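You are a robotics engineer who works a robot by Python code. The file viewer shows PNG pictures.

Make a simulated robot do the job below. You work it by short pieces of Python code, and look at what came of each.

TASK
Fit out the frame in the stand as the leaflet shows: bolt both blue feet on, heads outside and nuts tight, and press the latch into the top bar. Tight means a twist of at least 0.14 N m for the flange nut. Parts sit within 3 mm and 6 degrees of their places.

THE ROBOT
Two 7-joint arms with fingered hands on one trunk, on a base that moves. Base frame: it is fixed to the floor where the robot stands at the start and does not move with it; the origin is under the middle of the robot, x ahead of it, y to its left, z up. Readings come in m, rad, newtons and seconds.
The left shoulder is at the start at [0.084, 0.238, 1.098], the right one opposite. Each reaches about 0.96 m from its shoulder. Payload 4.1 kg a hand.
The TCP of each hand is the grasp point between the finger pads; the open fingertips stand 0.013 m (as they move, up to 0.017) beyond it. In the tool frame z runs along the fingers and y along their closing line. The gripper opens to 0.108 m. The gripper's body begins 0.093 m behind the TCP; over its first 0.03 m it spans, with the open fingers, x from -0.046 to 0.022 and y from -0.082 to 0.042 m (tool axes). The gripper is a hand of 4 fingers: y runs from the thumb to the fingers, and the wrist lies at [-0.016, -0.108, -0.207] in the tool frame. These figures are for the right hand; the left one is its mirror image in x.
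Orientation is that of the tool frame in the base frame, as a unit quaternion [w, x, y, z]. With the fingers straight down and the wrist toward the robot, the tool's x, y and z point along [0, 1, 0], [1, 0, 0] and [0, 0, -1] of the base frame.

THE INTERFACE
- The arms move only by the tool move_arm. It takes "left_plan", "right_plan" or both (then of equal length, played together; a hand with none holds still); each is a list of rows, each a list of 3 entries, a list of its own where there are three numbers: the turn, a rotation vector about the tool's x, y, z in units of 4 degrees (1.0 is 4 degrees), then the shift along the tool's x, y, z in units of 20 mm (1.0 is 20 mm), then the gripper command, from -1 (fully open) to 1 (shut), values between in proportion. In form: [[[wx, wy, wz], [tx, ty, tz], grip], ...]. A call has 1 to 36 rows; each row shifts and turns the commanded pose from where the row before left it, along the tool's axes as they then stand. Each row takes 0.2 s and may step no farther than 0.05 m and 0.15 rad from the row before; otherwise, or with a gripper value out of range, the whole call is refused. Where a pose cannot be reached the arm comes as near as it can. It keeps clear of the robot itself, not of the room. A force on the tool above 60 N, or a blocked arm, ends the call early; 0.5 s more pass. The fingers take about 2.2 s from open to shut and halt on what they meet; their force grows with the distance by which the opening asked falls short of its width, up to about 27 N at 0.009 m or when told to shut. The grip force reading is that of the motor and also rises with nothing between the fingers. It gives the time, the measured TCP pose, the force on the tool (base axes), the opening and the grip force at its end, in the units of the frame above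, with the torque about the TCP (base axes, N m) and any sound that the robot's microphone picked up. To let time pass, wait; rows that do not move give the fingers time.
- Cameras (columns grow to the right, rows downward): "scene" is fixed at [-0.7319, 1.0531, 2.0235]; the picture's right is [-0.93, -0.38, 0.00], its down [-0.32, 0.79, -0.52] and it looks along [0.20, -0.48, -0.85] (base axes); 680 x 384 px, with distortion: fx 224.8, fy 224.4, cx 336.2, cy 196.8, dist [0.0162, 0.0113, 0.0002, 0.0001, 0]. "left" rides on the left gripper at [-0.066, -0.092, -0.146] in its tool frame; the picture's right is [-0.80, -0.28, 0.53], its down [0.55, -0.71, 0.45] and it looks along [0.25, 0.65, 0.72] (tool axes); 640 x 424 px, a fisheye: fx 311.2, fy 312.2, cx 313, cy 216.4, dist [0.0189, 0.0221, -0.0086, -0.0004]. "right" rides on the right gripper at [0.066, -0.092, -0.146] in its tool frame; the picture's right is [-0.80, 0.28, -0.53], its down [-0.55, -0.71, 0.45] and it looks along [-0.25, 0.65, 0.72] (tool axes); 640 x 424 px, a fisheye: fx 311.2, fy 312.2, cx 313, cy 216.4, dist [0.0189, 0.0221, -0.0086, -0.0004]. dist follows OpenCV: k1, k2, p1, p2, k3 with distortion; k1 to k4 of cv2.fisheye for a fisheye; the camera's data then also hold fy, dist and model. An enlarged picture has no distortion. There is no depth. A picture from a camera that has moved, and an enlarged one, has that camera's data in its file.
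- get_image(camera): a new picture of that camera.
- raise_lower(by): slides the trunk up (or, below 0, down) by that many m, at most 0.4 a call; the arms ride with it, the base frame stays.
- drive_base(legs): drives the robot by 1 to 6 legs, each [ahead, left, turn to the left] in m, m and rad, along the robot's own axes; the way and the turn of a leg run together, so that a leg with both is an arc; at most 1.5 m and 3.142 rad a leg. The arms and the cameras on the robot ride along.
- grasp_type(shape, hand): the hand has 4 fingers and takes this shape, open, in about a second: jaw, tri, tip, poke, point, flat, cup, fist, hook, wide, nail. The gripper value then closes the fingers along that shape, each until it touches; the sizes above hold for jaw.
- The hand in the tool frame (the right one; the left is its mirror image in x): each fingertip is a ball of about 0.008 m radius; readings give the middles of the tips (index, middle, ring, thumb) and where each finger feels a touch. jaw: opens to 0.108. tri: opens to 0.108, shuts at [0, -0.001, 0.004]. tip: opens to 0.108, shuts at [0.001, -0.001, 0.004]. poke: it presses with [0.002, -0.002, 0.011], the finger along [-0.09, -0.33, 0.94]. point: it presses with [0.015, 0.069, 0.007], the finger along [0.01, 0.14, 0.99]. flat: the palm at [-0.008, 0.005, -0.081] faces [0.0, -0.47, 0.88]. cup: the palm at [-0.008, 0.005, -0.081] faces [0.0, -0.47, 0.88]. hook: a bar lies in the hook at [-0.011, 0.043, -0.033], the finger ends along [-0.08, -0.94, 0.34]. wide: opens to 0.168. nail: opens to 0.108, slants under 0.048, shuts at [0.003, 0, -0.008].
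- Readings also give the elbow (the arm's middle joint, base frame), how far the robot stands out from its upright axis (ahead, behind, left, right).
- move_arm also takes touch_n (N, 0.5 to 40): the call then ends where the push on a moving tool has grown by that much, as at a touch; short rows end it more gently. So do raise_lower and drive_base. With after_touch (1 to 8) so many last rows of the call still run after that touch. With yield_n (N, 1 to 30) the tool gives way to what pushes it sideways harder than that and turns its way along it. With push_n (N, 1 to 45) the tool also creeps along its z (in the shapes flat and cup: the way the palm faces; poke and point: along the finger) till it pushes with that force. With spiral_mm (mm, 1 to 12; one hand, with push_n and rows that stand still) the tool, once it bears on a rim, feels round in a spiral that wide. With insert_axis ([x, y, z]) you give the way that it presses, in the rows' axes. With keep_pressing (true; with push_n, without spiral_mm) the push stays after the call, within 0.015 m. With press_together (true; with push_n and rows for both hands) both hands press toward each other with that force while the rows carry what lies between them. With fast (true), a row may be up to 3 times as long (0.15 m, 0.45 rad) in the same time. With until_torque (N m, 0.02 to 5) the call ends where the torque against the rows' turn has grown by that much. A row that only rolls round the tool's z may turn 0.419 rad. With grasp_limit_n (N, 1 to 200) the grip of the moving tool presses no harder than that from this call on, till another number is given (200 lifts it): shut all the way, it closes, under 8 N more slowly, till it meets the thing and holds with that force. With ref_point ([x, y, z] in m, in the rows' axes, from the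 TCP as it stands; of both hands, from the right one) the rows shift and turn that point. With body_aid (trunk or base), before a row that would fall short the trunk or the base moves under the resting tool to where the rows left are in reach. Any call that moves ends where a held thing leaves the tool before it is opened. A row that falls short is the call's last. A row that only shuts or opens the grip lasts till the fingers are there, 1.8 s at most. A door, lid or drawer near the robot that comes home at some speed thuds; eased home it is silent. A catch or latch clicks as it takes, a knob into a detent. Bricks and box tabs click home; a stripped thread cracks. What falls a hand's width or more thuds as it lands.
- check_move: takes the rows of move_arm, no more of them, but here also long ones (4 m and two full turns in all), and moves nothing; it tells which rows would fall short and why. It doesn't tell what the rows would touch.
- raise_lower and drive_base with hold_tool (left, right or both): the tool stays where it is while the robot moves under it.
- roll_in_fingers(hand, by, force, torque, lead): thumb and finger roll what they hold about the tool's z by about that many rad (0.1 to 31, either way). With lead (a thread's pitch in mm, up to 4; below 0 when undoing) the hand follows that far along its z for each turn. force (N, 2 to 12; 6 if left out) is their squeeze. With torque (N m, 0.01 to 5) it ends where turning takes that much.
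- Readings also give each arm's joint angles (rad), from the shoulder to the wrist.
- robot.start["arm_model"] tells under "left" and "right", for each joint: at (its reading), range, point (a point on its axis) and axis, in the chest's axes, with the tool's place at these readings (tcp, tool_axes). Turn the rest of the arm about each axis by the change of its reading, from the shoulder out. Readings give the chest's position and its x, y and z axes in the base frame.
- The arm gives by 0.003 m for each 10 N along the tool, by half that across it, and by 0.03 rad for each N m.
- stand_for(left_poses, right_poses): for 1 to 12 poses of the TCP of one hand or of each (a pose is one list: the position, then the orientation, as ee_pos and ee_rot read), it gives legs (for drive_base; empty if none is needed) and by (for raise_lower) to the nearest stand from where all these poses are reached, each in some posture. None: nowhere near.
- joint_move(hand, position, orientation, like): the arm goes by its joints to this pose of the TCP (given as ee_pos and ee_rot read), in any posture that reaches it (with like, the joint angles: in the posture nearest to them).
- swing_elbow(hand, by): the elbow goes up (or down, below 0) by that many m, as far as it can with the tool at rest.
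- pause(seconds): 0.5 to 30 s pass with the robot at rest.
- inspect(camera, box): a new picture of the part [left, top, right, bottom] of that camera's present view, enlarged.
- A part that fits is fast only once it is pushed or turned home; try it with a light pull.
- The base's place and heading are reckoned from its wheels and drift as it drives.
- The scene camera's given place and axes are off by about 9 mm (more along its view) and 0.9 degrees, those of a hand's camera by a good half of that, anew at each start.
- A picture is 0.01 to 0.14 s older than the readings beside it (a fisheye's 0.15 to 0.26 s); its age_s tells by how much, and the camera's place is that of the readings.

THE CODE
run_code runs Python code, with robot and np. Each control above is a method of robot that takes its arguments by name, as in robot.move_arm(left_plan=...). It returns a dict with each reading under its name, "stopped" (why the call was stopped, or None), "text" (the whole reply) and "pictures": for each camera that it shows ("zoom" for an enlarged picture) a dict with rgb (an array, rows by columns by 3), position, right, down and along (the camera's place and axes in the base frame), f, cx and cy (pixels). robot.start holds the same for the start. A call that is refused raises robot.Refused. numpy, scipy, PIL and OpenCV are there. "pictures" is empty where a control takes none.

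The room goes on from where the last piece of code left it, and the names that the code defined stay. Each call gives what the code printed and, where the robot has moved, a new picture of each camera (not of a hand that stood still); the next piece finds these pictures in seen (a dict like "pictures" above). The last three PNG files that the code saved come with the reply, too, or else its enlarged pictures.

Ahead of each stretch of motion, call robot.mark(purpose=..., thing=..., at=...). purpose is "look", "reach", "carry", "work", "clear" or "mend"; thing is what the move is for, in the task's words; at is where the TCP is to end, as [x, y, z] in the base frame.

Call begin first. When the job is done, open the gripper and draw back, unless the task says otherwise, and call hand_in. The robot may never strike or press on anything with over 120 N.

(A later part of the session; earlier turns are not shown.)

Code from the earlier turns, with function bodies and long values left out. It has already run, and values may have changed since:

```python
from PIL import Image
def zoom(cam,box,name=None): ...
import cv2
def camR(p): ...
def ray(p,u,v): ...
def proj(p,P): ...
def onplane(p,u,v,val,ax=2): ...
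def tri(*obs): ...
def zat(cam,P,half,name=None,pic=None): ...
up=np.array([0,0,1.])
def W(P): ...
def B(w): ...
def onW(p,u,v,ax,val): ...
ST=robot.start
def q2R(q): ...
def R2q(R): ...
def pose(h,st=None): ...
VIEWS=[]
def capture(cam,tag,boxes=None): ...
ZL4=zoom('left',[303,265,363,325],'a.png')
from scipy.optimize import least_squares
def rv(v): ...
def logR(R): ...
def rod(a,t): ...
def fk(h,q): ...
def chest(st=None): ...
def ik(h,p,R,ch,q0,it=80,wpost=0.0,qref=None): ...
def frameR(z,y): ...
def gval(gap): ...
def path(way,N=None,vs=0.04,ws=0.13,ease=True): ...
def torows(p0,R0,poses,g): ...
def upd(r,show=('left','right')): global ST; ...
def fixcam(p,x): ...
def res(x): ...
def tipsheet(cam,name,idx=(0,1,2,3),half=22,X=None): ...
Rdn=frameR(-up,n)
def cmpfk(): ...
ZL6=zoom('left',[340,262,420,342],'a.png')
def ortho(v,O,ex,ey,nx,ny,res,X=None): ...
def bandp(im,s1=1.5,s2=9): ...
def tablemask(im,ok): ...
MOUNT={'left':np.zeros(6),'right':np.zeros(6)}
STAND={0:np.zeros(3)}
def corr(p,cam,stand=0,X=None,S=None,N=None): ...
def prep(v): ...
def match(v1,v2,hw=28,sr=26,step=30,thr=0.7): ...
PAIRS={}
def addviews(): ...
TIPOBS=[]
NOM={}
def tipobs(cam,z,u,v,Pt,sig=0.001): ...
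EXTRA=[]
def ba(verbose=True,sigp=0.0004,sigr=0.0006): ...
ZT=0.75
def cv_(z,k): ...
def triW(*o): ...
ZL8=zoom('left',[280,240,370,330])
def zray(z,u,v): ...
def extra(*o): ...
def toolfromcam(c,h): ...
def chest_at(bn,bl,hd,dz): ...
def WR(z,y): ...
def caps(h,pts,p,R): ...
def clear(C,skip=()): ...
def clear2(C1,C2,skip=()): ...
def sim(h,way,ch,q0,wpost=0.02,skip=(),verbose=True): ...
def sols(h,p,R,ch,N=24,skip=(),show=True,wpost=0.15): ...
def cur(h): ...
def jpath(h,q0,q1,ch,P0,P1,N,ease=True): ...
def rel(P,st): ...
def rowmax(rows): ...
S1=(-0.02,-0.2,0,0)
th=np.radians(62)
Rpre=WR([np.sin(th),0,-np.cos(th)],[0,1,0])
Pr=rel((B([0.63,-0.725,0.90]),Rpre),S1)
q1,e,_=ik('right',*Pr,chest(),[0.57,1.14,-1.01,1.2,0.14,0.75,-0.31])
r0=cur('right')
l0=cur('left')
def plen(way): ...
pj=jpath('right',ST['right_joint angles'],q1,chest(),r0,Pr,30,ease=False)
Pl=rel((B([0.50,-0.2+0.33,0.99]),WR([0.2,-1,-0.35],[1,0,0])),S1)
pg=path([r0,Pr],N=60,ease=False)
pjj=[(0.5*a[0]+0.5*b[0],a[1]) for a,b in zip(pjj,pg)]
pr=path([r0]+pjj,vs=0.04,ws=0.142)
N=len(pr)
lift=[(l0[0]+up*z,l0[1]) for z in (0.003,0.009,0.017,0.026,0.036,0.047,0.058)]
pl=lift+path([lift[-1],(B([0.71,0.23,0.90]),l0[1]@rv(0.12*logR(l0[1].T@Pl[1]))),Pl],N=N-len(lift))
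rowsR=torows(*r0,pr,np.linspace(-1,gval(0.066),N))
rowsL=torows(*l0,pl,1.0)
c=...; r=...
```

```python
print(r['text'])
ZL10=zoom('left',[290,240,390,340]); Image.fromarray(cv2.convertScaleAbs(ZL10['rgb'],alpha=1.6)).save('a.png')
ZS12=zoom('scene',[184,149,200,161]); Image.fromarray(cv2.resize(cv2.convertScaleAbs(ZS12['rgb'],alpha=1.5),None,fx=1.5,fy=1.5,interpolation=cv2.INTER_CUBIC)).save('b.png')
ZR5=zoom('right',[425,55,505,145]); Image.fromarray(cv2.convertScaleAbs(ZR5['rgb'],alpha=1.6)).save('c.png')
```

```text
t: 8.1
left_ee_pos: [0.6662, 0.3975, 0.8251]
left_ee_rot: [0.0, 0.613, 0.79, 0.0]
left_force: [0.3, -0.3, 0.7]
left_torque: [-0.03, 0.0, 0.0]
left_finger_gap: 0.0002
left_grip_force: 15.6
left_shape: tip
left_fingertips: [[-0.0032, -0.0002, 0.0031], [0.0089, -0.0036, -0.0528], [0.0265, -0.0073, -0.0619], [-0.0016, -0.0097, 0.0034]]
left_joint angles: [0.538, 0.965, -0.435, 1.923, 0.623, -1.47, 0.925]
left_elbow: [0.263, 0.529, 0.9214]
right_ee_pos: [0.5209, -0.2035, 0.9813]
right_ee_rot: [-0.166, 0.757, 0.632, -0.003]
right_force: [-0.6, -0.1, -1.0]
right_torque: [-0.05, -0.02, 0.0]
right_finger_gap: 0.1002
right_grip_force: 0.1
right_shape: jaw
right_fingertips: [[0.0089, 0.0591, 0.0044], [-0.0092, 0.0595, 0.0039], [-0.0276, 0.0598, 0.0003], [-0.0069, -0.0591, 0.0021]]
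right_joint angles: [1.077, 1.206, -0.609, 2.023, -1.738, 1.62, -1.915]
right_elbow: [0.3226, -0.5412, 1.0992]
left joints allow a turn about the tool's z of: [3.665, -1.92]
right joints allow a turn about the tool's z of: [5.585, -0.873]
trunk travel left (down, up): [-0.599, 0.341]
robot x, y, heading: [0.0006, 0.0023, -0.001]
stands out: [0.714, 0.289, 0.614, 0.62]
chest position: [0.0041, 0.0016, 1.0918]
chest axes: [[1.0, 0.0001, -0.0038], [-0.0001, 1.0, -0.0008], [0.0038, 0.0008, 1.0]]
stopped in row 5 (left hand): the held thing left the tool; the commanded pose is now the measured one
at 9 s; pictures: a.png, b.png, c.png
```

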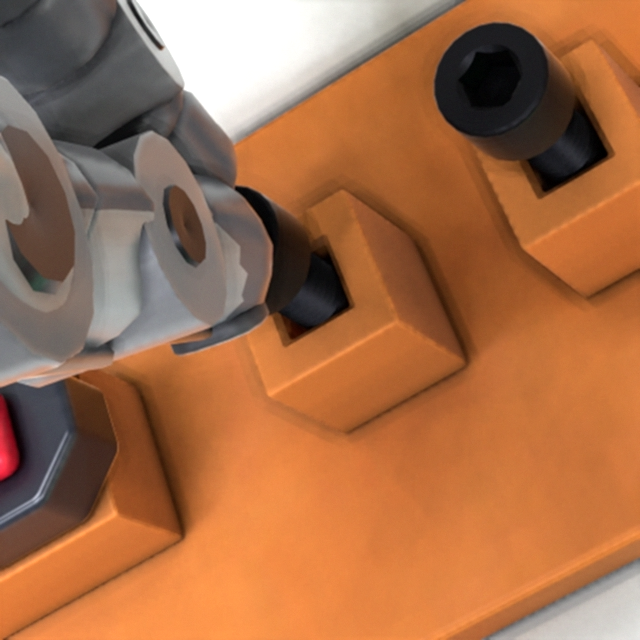

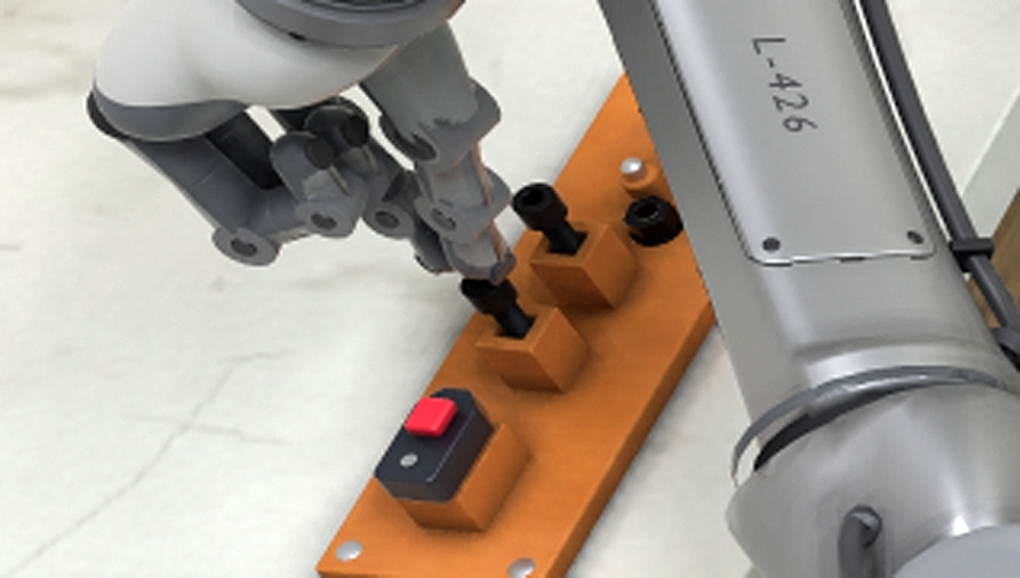

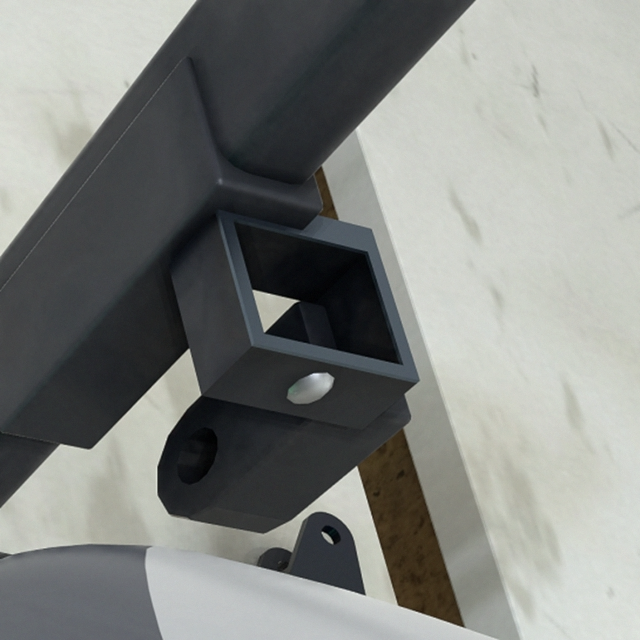

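```python
vr4=capture('right','turned'); vl5=capture('left','above bolt')
extra((ZL6,2,434,177),(ZL10,5,490,78),(ZL4,0,346,190))
extra((ZL8,3,437,320),(ZL10,5,398,321),(ZL4,0,321,377))
addviews(); ba()
print('boltA earlier',triW((ZL4,0,189,343),(ZL6,2,152,333),(ZL8,3,213,209)))
print('boltB',triW((ZL6,2,434,177),(ZL10,5,490,78),(ZL4,0,346,190)))
robot.mark(purpose='mend',thing='bolt for the left foot',at=B([0.742,0.22,0.805]).tolist())
r=upd(robot.grasp_type(shape='tri',hand='left'),('left',)); print(ST['left_fingertips'])
ZL11=zoom('left',[290,240,390,340]); Image.fromarray(cv2.convertScaleAbs(ZL11['rgb'],alpha=1.6)).save('a.png')
ZS13=zoom('scene',[184,149,200,161]); Image.fromarray(cv2.resize(cv2.convertScaleAbs(ZS13['rgb'],alpha=1.5),None,fx=1.5,fy=1.5,interpolation=cv2.INTER_CUBIC)).save('b.png')
```

```text
(0, 4) 119; (1, 4) 405; (2, 4) 188; (3, 4) 113; (0, 5) 91; (1, 5) 109; (2, 5) 187; (3, 5) 172; (4, 5) 97; 
left [ -1.8406   4.3705  -2.7476  -0.3065   1.7091 -13.0573] +- [0.9654 0.9403 1.2375 0.6917 0.6218 1.5463] 
right [-12.7727   2.4596   7.939   -5.5205  -2.3946  -4.9791] +- [0.9133 0.8495 1.4414 0.8318 0.7324 1.4512] 
zt 0.7652368279794567 0.0014915975257593726 stands {}
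pairs {(0, 1): 0.26, (0, 2): 0.15, (1, 2): 0.26, (0, 3): 0.26, (1, 3): 0.26, (2, 3): 0.27, (0, 4): 0.27, (1, 4): 0.18, (2, 4): 0.24, (3, 4): 0.22, (0, 5): 0.35, (1, 5): 0.28, (2, 5): 0.34, (3, 5): 0.24, (4, 5): 0.28}
tips [[0.8, -0.4, 0.1], [1.1, -0.1, -0.4], [0.6, 2.7, -2.3], [-0.2, -0.5, 0.4], [-1.2, -0.3, -0.3]] extra [0.74 0.29 0.27 0.74 0.87 0.35 0.96]
N [[-1.24 -0.2  -0.67 -0.16  0.24 -0.  ]
 [ 0.3  -0.05  1.26 -0.11 -0.51  0.29]
 [-0.32  0.16  0.29  0.02 -0.11  0.48]
 [ 0.87 -0.31  0.54 -0.27 -0.38 -0.73]
 [-0.33  0.03 -1.09 -0.02  0.29 -0.34]
 [ 0.46  0.62 -0.22  1.46  0.32  0.05]]
boltA earlier (array([0.7397, 0.2169, 0.8145]), array([0.47, 0.13, 0.54]))
boltB (array([0.7397, 0.1826, 0.8137]), array([0.01, 0.14, 0.14]))
t 9.5 stopped: None
left W [0.7436 0.2201 0.8241] F(W) [-0.3401 -0.1197  0.2   ] T(W) [-0.0122 -0.0072  0.02  ] gap 0.1068 gf 0.0 elbowW [0.3855 0.4476 0.9214] q [0.538, 0.965, -0.436, 1.923, 0.623, -1.47, 0.925]
[[-0.0083, 0.057, 0.0049], [0.0095, 0.0575, 0.0047], [0.0271, -0.0077, -0.0607], [0.0067, -0.0591, 0.0021]]
at 9 s; pictures: scene, left, a.png, b.png
```

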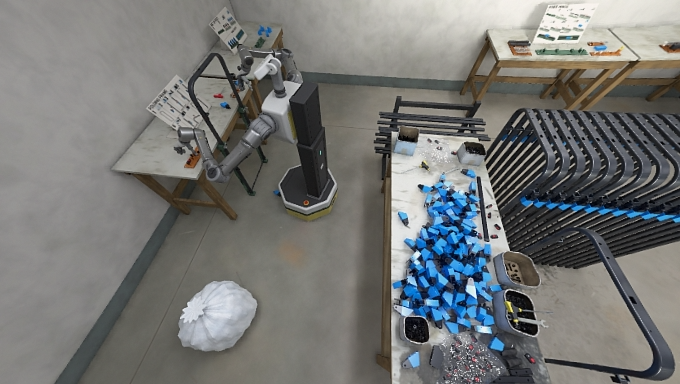

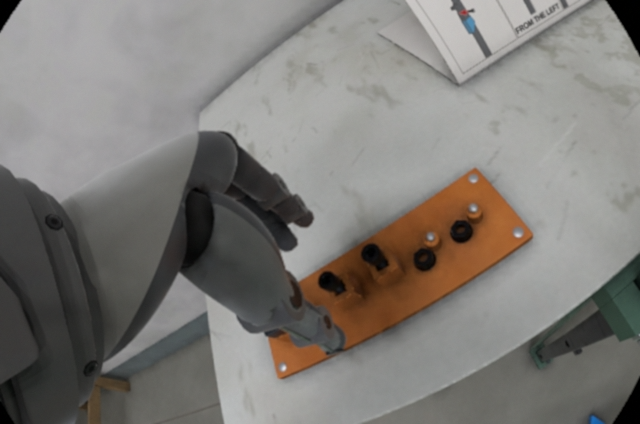

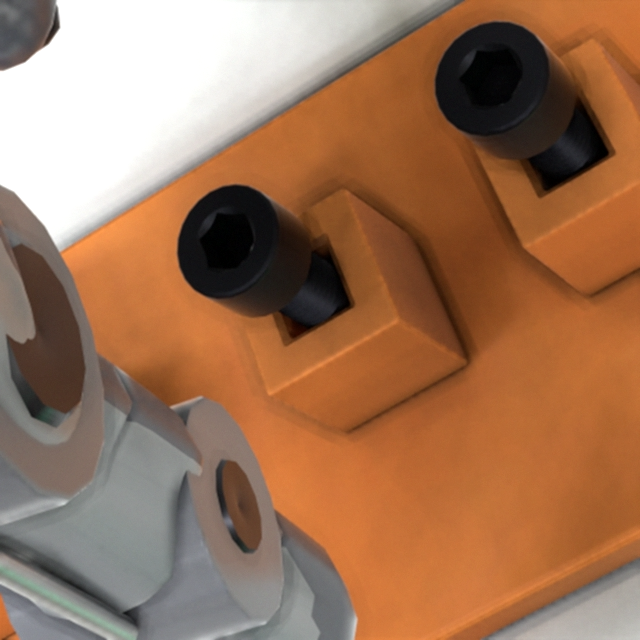

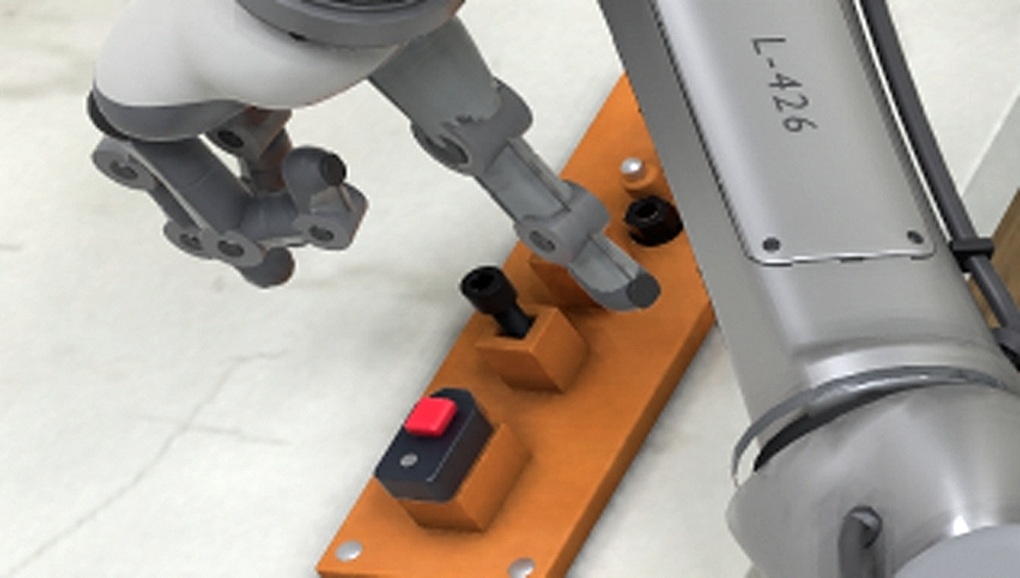

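```python
tgt=B([0.741,0.2203,0.8037])
robot.mark(purpose='mend',thing='bolt for the left foot',at=tgt.tolist())
p0,R0=cur('left'); print(W(p0))
ps=path([(p0,R0),(tgt,Rdn)],N=8)
r=upd(robot.move_arm(left_plan=torows(p0,R0,ps,np.linspace(gval(0.096),gval(0.026),len(ps)))),('left',))
print(W(cur('left')[0]),ST['left_fingertips'])
ZL12=zoom('left',[280,240,370,330]); Image.fromarray(cv2.convertScaleAbs(ZL12['rgb'],alpha=1.6)).save('a.png')
ZS14=zoom('scene',[184,149,200,161]); Image.fromarray(cv2.resize(cv2.convertScaleAbs(ZS14['rgb'],alpha=1.5),None,fx=1.5,fy=1.5,interpolation=cv2.INTER_CUBIC)).save('b.png')
```

```text
[0.7436 0.2209 0.8257]
t 12.3 stopped: None
left W [0.7418 0.2212 0.8038] F(W) [-0.0741 -0.2907  0.    ] T(W) [0.0099 0.0388 0.    ] gap 0.0245 gf 0.0 elbowW [0.3802 0.4498 0.9131] q [0.504, 0.949, -0.447, 1.913, 0.588, -1.435, 0.929]
  > left joints allow a turn about the tool's z of: [3.665, -0.873]
[0.7409 0.221  0.8036] [[-0.0094, 0.0195, 0.0052], [0.01, 0.0214, 0.004], [0.0262, -0.0073, -0.0591], [0.001, -0.0206, 0.0032]]
at 12 s; pictures: scene, left, a.png, b.png
```

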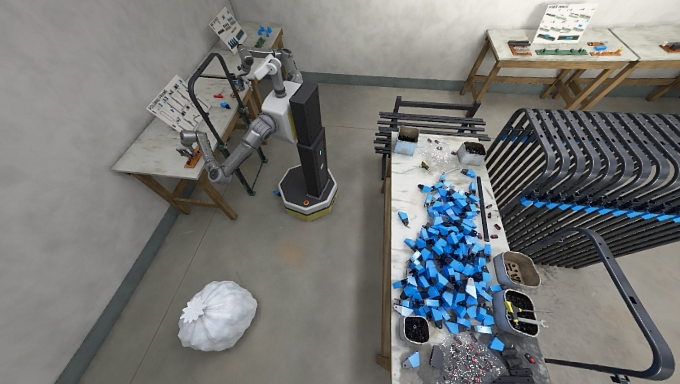

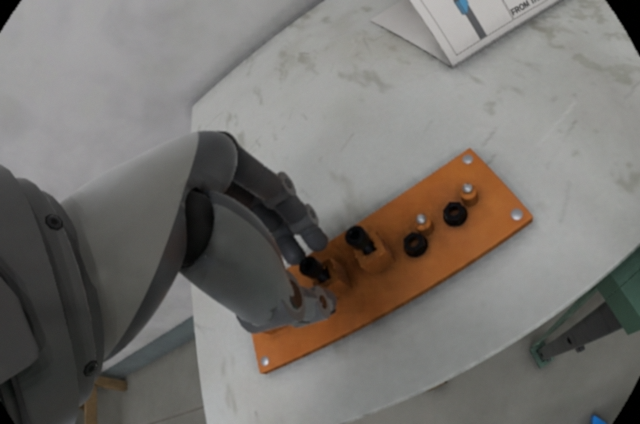

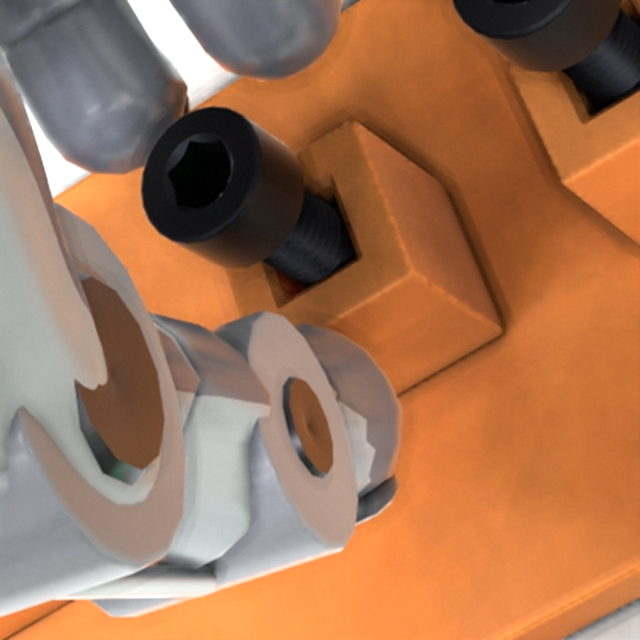

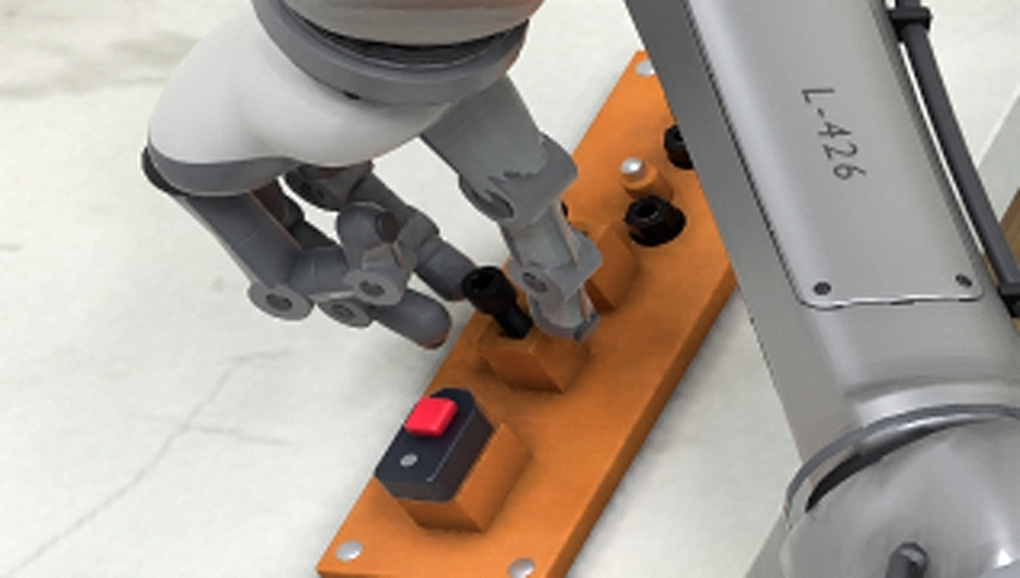

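```python
def look2(cam='left',box=[280,240,370,330],sbox=[184,149,200,161]):
    a=zoom(cam,box); Image.fromarray(cv2.convertScaleAbs(a['rgb'],alpha=1.6)).save('a.png')
    b=None
    if sbox is not None:
        b=zoom('scene',sbox); Image.fromarray(cv2.resize(cv2.convertScaleAbs(b['rgb'],alpha=1.5),None,fx=1.5,fy=1.5,interpolation=cv2.INTER_CUBIC)).save('b.png')
    return a,b
Z0=[0,0,0]
r=upd(robot.move_arm(left_plan=[[Z0,Z0,1.0]],grasp_limit_n=18),('left',)); print(ST['left_fingertips'])
ZL13,ZS15=look2()
```

```text
t 13.6 stopped: None
left W [0.7418 0.2208 0.8033] F(W) [-1.1381  0.3933  0.    ] T(W) [0.0025 0.0097 0.04  ] gap 0.0045 gf 17.8 elbowW [0.3802 0.4498 0.9131] q [0.504, 0.949, -0.449, 1.913, 0.588, -1.435, 0.929]
  > left_touch: [[-0.0024, 0.0044, -0.0015], [0.0038, 0.0064, 0.0016], -, [0.0006, 0.0004, 0.0009]]
  > left joints allow a turn about the tool's z of: [3.665, -0.873]
[[-0.0079, 0.004, 0.0027], [0.0102, 0.0087, 0.0035], [0.0277, -0.0073, -0.0622], [-0.0019, -0.0066, 0.0019]]
at 14 s; pictures: scene, left, a.png, b.png
```

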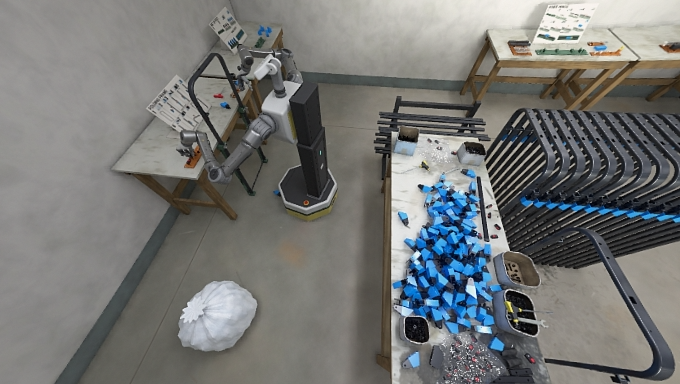

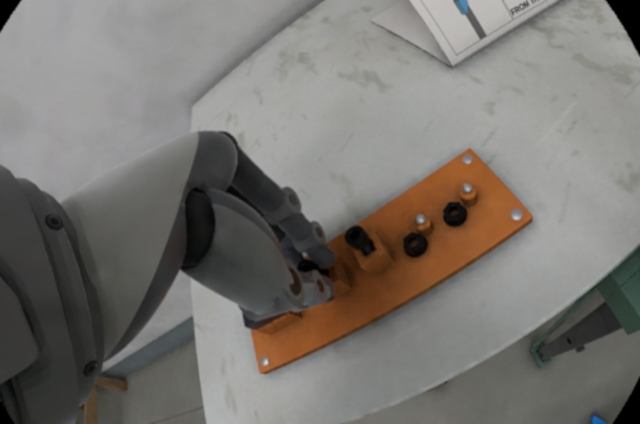

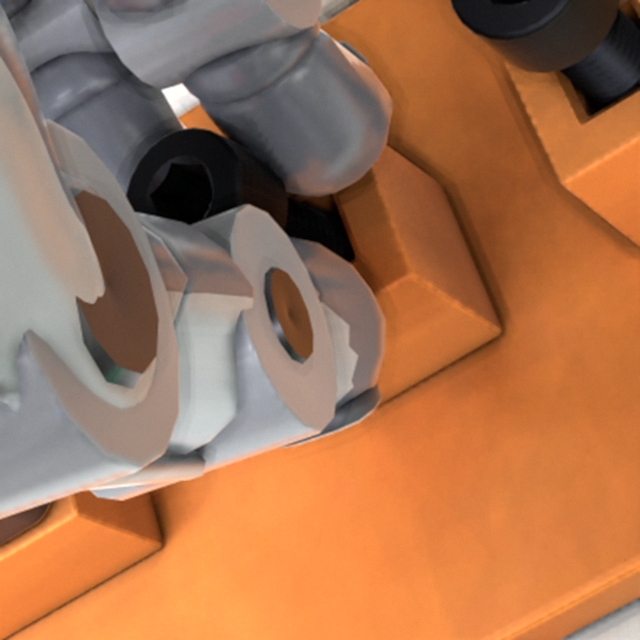

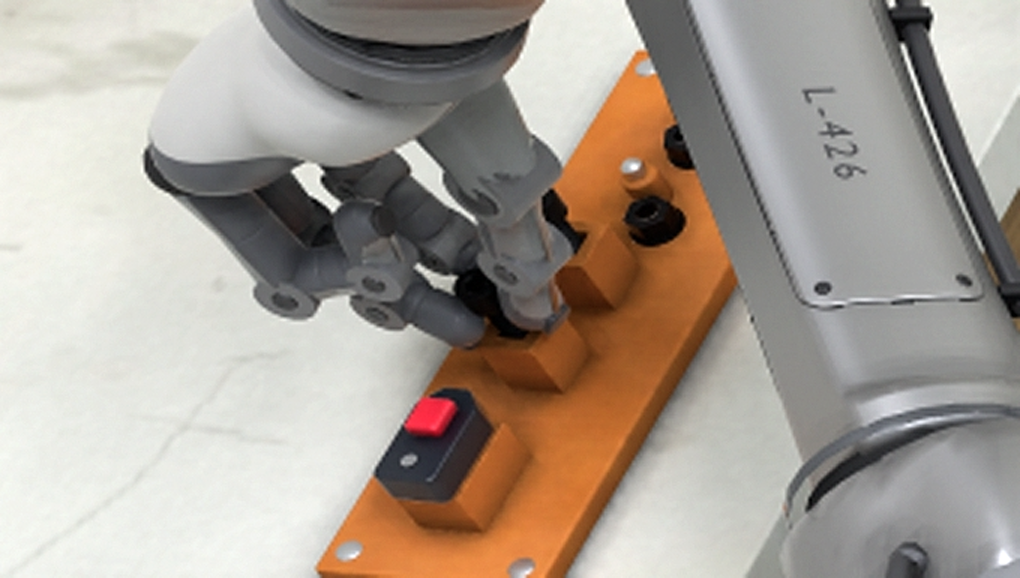

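```python
tgt=B([0.7412,0.2195,0.8097])
robot.mark(purpose='mend',thing='bolt for the left foot',at=tgt.tolist())
p0,R0=cur('left'); print(W(p0))
d=R0.T@(tgt-p0)/0.02
r=upd(robot.move_arm(left_plan=[[Z0,Z0,gval(0.02)],[Z0,(d/2).tolist(),gval(0.02)],[Z0,(d/2).tolist(),gval(0.02)],[Z0,Z0,gval(0.02)],[Z0,Z0,1.0]],grasp_limit_n=16),('left',)); print(ST['left_fingertips'])
ZL14,ZS16=look2()
```

```text
[0.7409 0.2206 0.8032]
t 16.6 stopped: None
left W [0.7409 0.2199 0.8109] F(W) [1.6112 2.2724 0.6   ] T(W) [ 0.0483 -0.0536 -0.01  ] gap 0.0022 gf 12.9 elbowW [0.3803 0.4462 0.9136] q [0.515, 0.953, -0.443, 1.92, 0.595, -1.45, 0.93]
  > left_touch: [[-0.0068, 0.0036, 0.0049], [0.0045, 0.0044, 0.008], -, [-0.0003, -0.0039, 0.0031]]
  > left joints allow a turn about the tool's z of: [3.665, -0.873]
[[-0.0106, 0.0067, 0.0042], [0.009, 0.0065, 0.003], [0.027, -0.0081, -0.0646], [-0.002, -0.0104, 0.0025]]
at 17 s; pictures: scene, left, a.png, b.png
```

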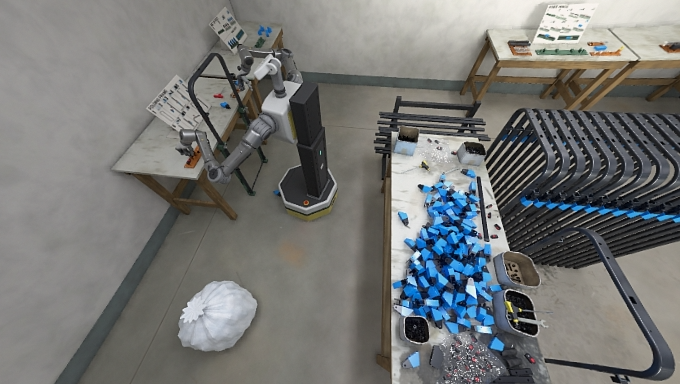

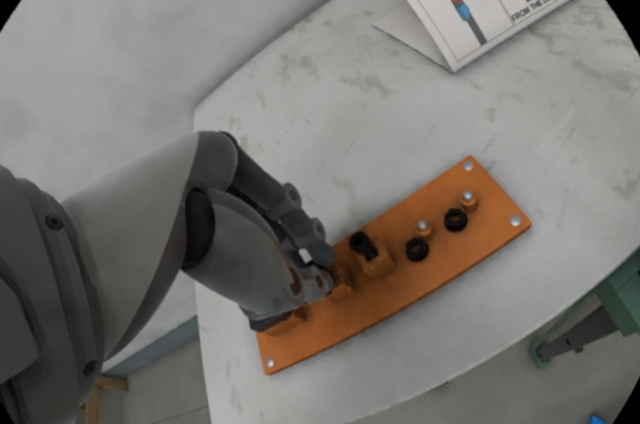

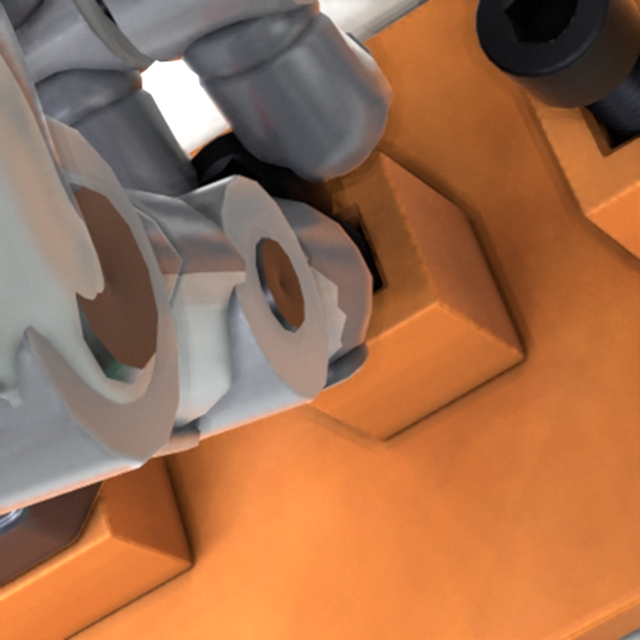

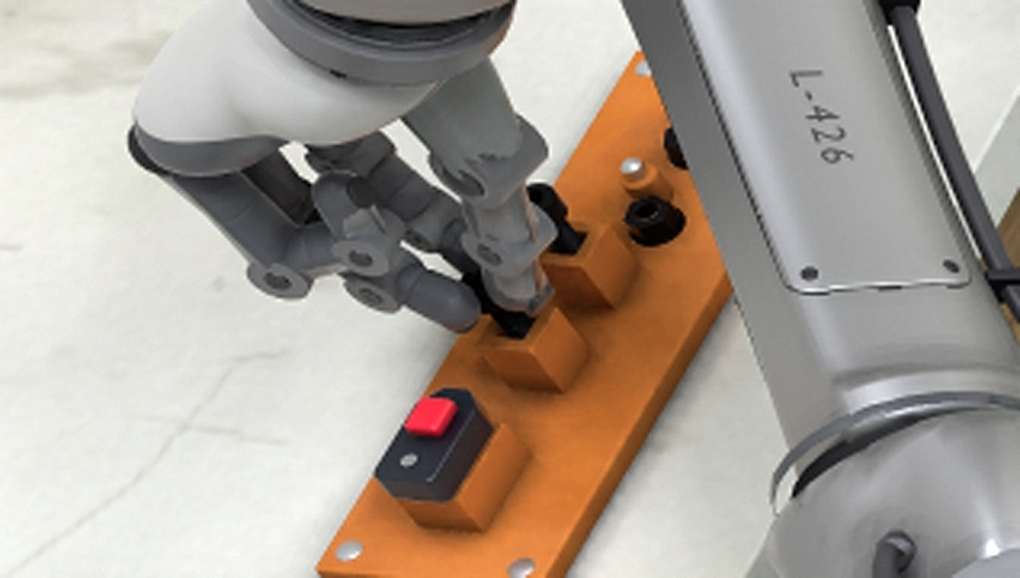

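```python
p0,R0=cur('left'); print(W(p0))
robot.mark(purpose='carry',thing='bolt for the left foot',at=(p0+0.015*up).tolist())
ps=[(p0+B([0.0005,0.0006,z]),R0) for z in (0.002,0.006,0.011,0.015)]
r=upd(robot.move_arm(left_plan=torows(p0,R0,ps,1.0)),('left',)); print(ST['left_fingertips'])
ZL15,ZS17=look2(box=[280,240,380,340])
```

```text
[0.7418 0.2198 0.8096]
t 17.9 stopped: None
left W [0.7416 0.2204 0.8251] F(W) [ 0.   0.  -0.9] T(W) [ 0.0338 -0.0293  0.01  ] gap 0.0013 gf 11.4 elbowW [0.385  0.4468 0.9228] q [0.531, 0.963, -0.433, 1.932, 0.618, -1.475, 0.927]
  > left_touch: [[-0.0058, 0.0037, 0.0053], [0.0055, 0.0042, 0.0089], -, [0.0, -0.0041, 0.0024]]
  > left joints allow a turn about the tool's z of: [3.665, -1.92]
[[-0.0106, 0.0067, 0.0042], [0.0098, 0.0074, 0.004], [0.0274, -0.0045, -0.0707], [-0.002, -0.0104, 0.0025]]
at 18 s; pictures: scene, left, a.png, b.png
```

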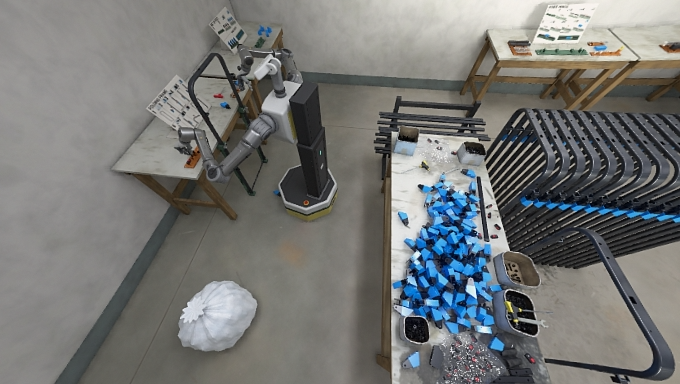

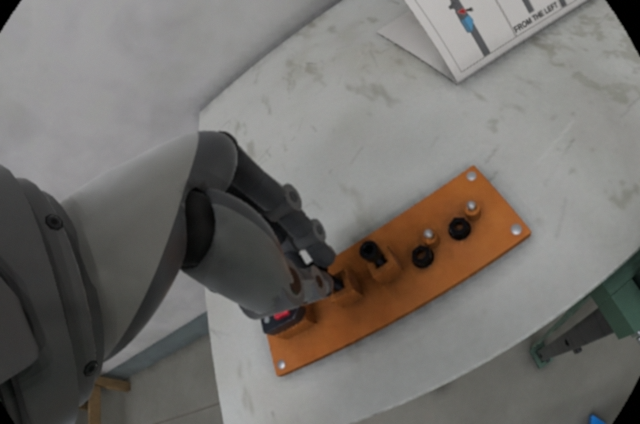

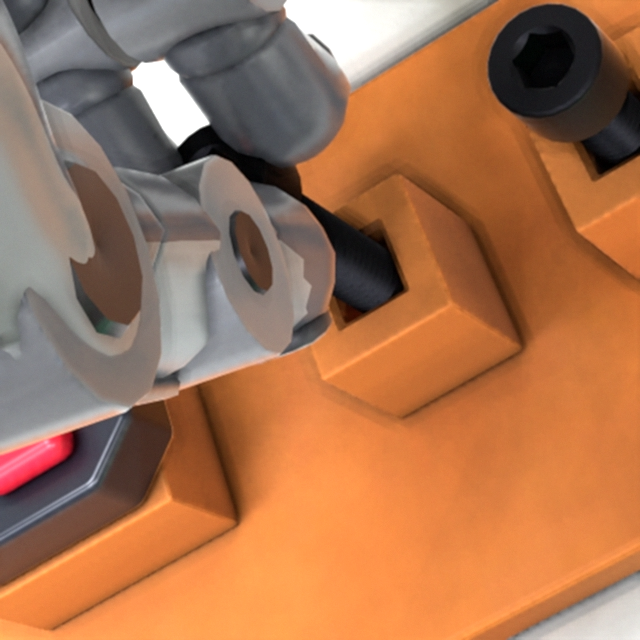

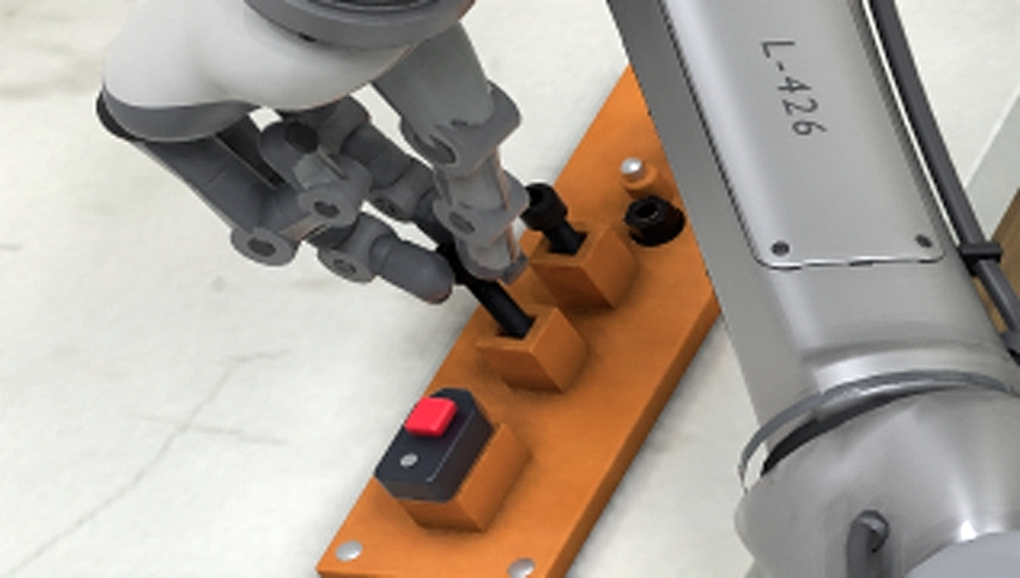

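```python
r0=cur('right'); l0=cur('left')
pjj=jpath('right',ST['right_joint angles'],q1,chest(),r0,Pr,60,ease=False); pg=path([r0,Pr],N=60,ease=False)
pjj=[(0.5*a[0]+0.5*b[0],a[1]) for a,b in zip(pjj,pg)]
pr=path([r0]+pjj,vs=0.04,ws=0.142); N=len(pr); print(N,plen([r0]+pr))
lift=[(l0[0]+up*z,l0[1]) for z in (0.004,0.011,0.02,0.031,0.043)]
pl=lift+path([lift[-1],(B([0.71,0.23,0.90]),l0[1]@rv(0.12*logR(l0[1].T@Pl[1]))),Pl],N=N-len(lift))
_=sim('right',[r0]+pr,chest(),ST['right_joint angles'],wpost=0.0)
rowsR=torows(*r0,pr,np.linspace(gval(0.1),gval(0.066),N)); rowsL=torows(*l0,pl,1.0); print(rowmax(rowsR),rowmax(rowsL))
c=robot.check_move(left_plan=rowsL,right_plan=rowsR); print(c['text'][:60])
if N<=36 and 'every row is in reach' in c['text']:
    robot.mark(purpose='carry',thing='bolt for the left foot; the right hand turns toward the first blue foot',at=Pl[0].tolist())
    r=upd(robot.move_arm(left_plan=rowsL,right_plan=rowsR)); print(ST['left_fingertips'])
    for h,P in (('left',Pl),('right',Pr)):
        c=cur(h); print(h,W(c[0]-P[0])*1000,np.degrees(logR(P[1].T@c[1])))
ZL16,_=look2(box=[280,240,380,340],sbox=None)
```

```text
30 (np.float64(4.111778790294434), np.float64(0.3693755449863695))
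right err 0.000 margin 0.41 q [ 0.22  1.44 -0.48  1.43 -0.36  0.69  0.34] elbow [-0.02 -0.63  1.04] (np.float64(0.083), 'palm', 'loopR', [0.45, -0.33, 0.97])
(np.float64(0.1417885338852454), np.float64(0.0200832468303501)) (np.float64(0.05191971207433841), np.float64(0.01597529602287332))
every row is in reach
left fingertips at the last pose, as n
t 25.0 stopped: None
left W [0.5833 0.1916 0.9845] F(W) [ 0.8208 -0.8284 -0.7   ] T(W) [0.0049 0.0194 0.04  ] gap 0.0006 gf 5.1 elbowW [0.2271 0.4623 0.8153] q [0.021, 0.717, 0.482, 2.316, 1.496, -1.131, 1.018]
right W [ 0.5008 -0.6673  0.8945] F(W) [-0.6555 -0.1425 -0.1   ] T(W) [-0.0243 -0.0144 -0.02  ] gap 0.066 gf 0.0 elbowW [-0.0134 -0.6288  1.0384] q [0.223, 1.443, -0.473, 1.435, -0.367, 0.703, 0.346]
  > left_touch: [[-0.0057, 0.0037, 0.0065], [0.0047, 0.0025, 0.0121], -, [-0.0012, -0.0021, 0.0056]]
  > left joints allow a turn about the tool's z of: [3.665, -2.793]
  > right joints allow a turn about the tool's z of: [6.283, -3.142]
[[-0.0102, 0.0072, 0.0052], [0.0098, 0.0049, 0.0034], [0.0268, -0.0062, -0.066], [-0.0007, -0.0082, 0.0019]]
left [-0.1063 -0.3644  0.0752] [ 0.1972 -0.1307  0.1864]
right [2.5821 0.4269 1.4883] [-0.7213 -0.035  -0.1059]
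at 25 s; pictures: scene, right, left, a.png
```

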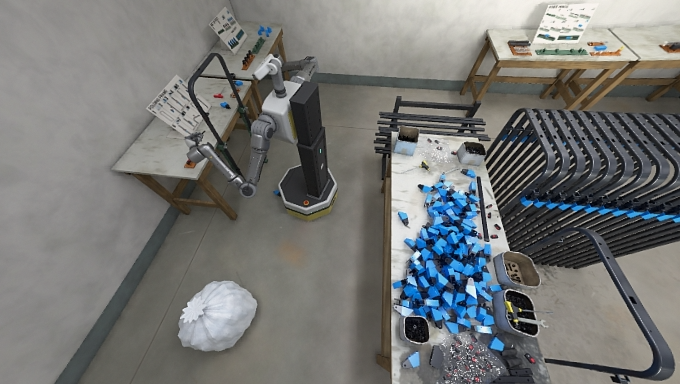

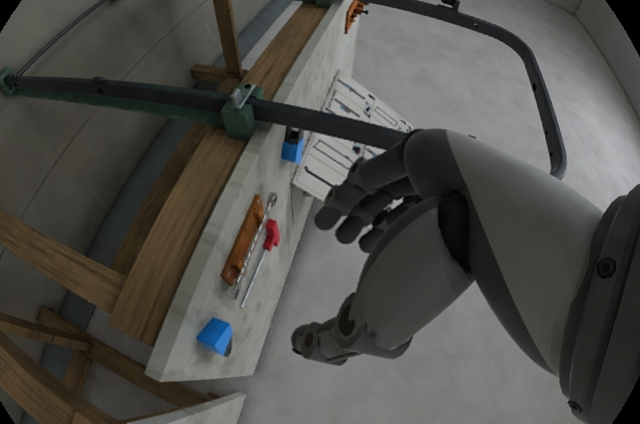

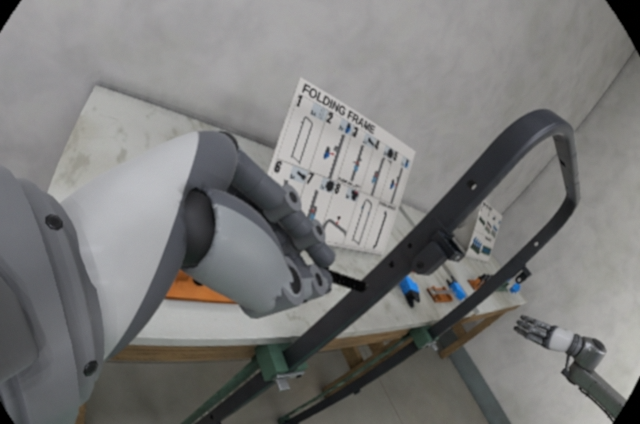

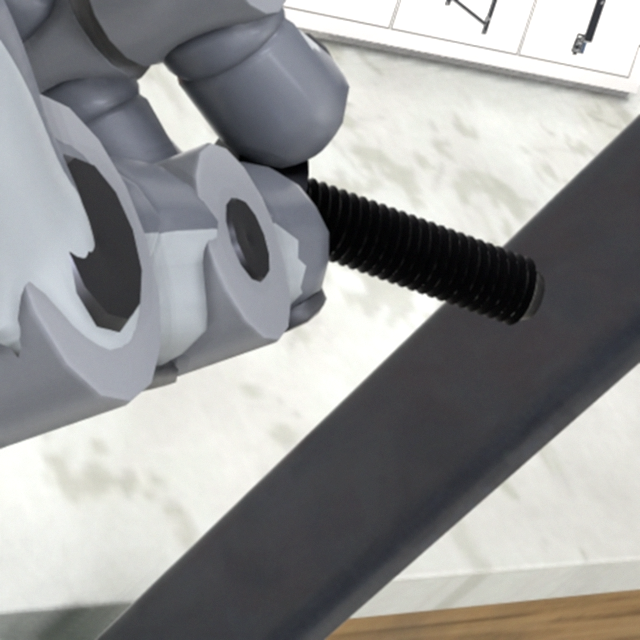

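```python
KNOWN=[]
def known(z,k,u,v,Pw,sig): KNOWN.append((k,zray(z,u,v),B(Pw),sig))
def ba(verbose=True,sigp=0.0007,sigr=0.001):
    nv=len(VIEWS); stands=sorted(k for k in STAND if k)
    def unpack(x):
        X={'left':x[0:6],'right':x[6:12]}; zt=x[12]; N=x[13:13+6*nv].reshape(nv,6); S={0:np.zeros(3)}
        for i,s in enumerate(stands): S[s]=x[13+6*nv+3*i:16+6*nv+3*i]
        return X,zt,N,S
    def f(x,parts=False):
        X,zt,N,S=unpack(x)
        cams=[corr(v['full'],v['cam'],v['stand'],X[v['cam']],S[v['stand']],N[k]) for k,v in enumerate(VIEWS)]
        CR=[camR(c) for c in cams]
        r=[];rp={}
        for (a,b),(da,db) in PAIRS.items():
            Q=[]
            for k,d in ((a,da),(b,db)):
                dd=d@CR[k].T; o=cams[k]['position']; Q.append(o+dd*((zt-o[2])/dd[:,2])[:,None])
            e=(Q[0]-Q[1])[:,:2]; rp[(a,b)]=e; r.append(e.ravel()/0.0004/max(1,np.sqrt(len(e)/25)))
        ex=[]
        for ob in EXTRA:
            A=np.zeros((3,3));bb=np.zeros(3);Ms=[]
            for k,d in ob:
                dd=CR[k]@d; M=np.eye(3)-np.outer(dd,dd); A+=M; bb+=M@cams[k]['position']; Ms.append((M,cams[k]['position']))
            P=np.linalg.solve(A,bb); e=np.concatenate([M@(P-o) for M,o in Ms]); ex.append(np.linalg.norm(e)); r.append(e/0.0003)
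        tp=[]
        for cam,Pt,d,sig in TIPOBS:
            o=NOM[cam][0]+NOM[cam][1]@X[cam][3:]; dd=NOM[cam][1]@rv(X[cam][:3])@d; e=(Pt-o)-dd*((Pt-o)@dd); tp.append(e); r.append(e/sig)
        for k,d,P,sig in KNOWN:
            dd=CR[k]@d; o=cams[k]['position']; e=(P-o)-dd*((P-o)@dd); tp.append(e); r.append(e/sig)
        for h in X: r+= [X[h][:3]/0.007,X[h][3:]/np.array([0.0035,0.0035,0.006])]
        r+=[N[:,:3].ravel()/sigr,N[:,3:].ravel()/sigp,[(zt-0.76)/0.01]]+[S[s]/np.array([0.03,0.03,0.03]) for s in stands]
        if parts: return rp,tp,ex
        return np.concatenate(r)
    x0=np.r_[MOUNT['left'],MOUNT['right'],ZT,np.concatenate([v.get('N',np.zeros(6)) for v in VIEWS]),np.concatenate([STAND[s] for s in stands]) if stands else []]
    s=least_squares(f,x0,loss='soft_l1',f_scale=2.0,x_scale=1e-3,max_nfev=15)
    X,zt,N,S=unpack(s.x); C=np.sqrt(np.diag(np.linalg.inv(s.jac.T@s.jac)))
    for h in X: MOUNT[h]=X[h].copy()
    for k in S: STAND[k]=S[k].copy()
    for k,v in enumerate(VIEWS): v['N']=N[k].copy()
    globals()['ZT']=zt
    if verbose:
        rp,tp,ex=f(s.x,True)
        print('\nleft',X['left']*1000,'+-',C[:6]*1000,'\nright',X['right']*1000,'+-',C[6:12]*1000,'\nzt %.4f +- %.4f'%(zt,C[12]),'stands',{k:S[k] for k in stands})
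        print('bad pairs',{k:round(float(np.median(np.linalg.norm(e,axis=1))*1000),2) for k,e in rp.items() if np.median(np.linalg.norm(e,axis=1))>0.0005})
        print('tips',[np.round(e*1000,1).tolist() for e in tp],'\nextra',np.round(np.array(ex)*1000,2)); print('N last',np.round(N[-4:]*1000,1))
vl6=capture('left','carry'); vr7=capture('right','pre foot2')
ZL17=zoom('left',[385,215,485,315],'a.png'); ZR6=zoom('right',[185,305,245,365],'c.png')
ZS18=zoom('scene',[188,126,212,146]); Image.fromarray(cv2.resize(cv2.convertScaleAbs(ZS18['rgb'],alpha=1.5),None,fx=1.5,fy=1.5,interpolation=cv2.INTER_CUBIC)).save('b.png')
```

```text
at 25 s; pictures: a.png, c.png, b.png
```

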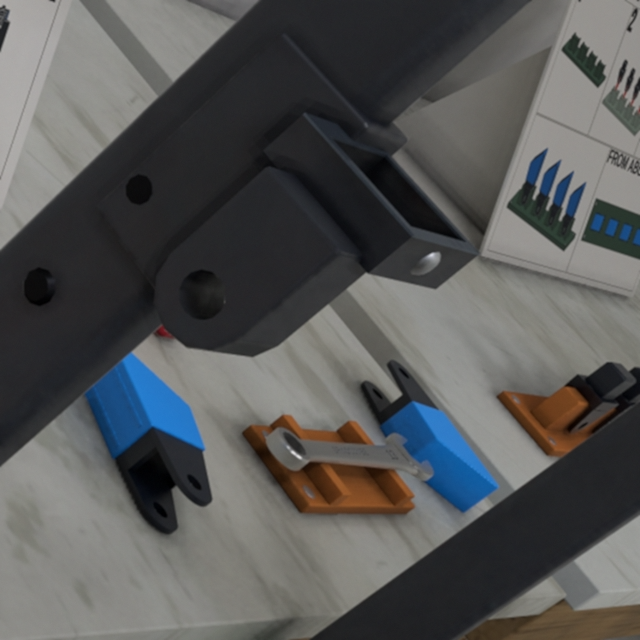

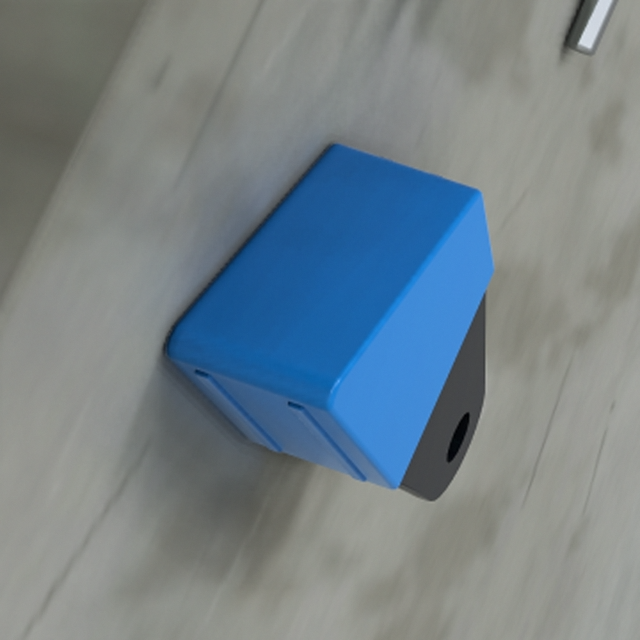

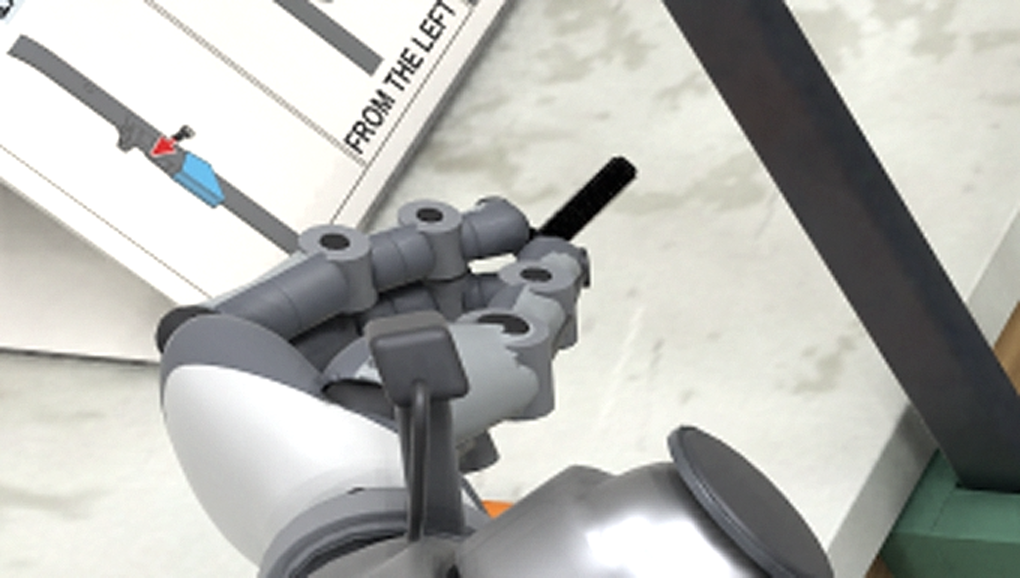

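```python
ZL18=zoom('left',[250,335,315,400],'a.png'); ZR7=zoom('right',[212,80,272,140],'b.png'); ZR8=zoom('right',[270,115,320,165],'c.png')
```

```text
at 25 s; pictures: a.png, b.png, c.png
```

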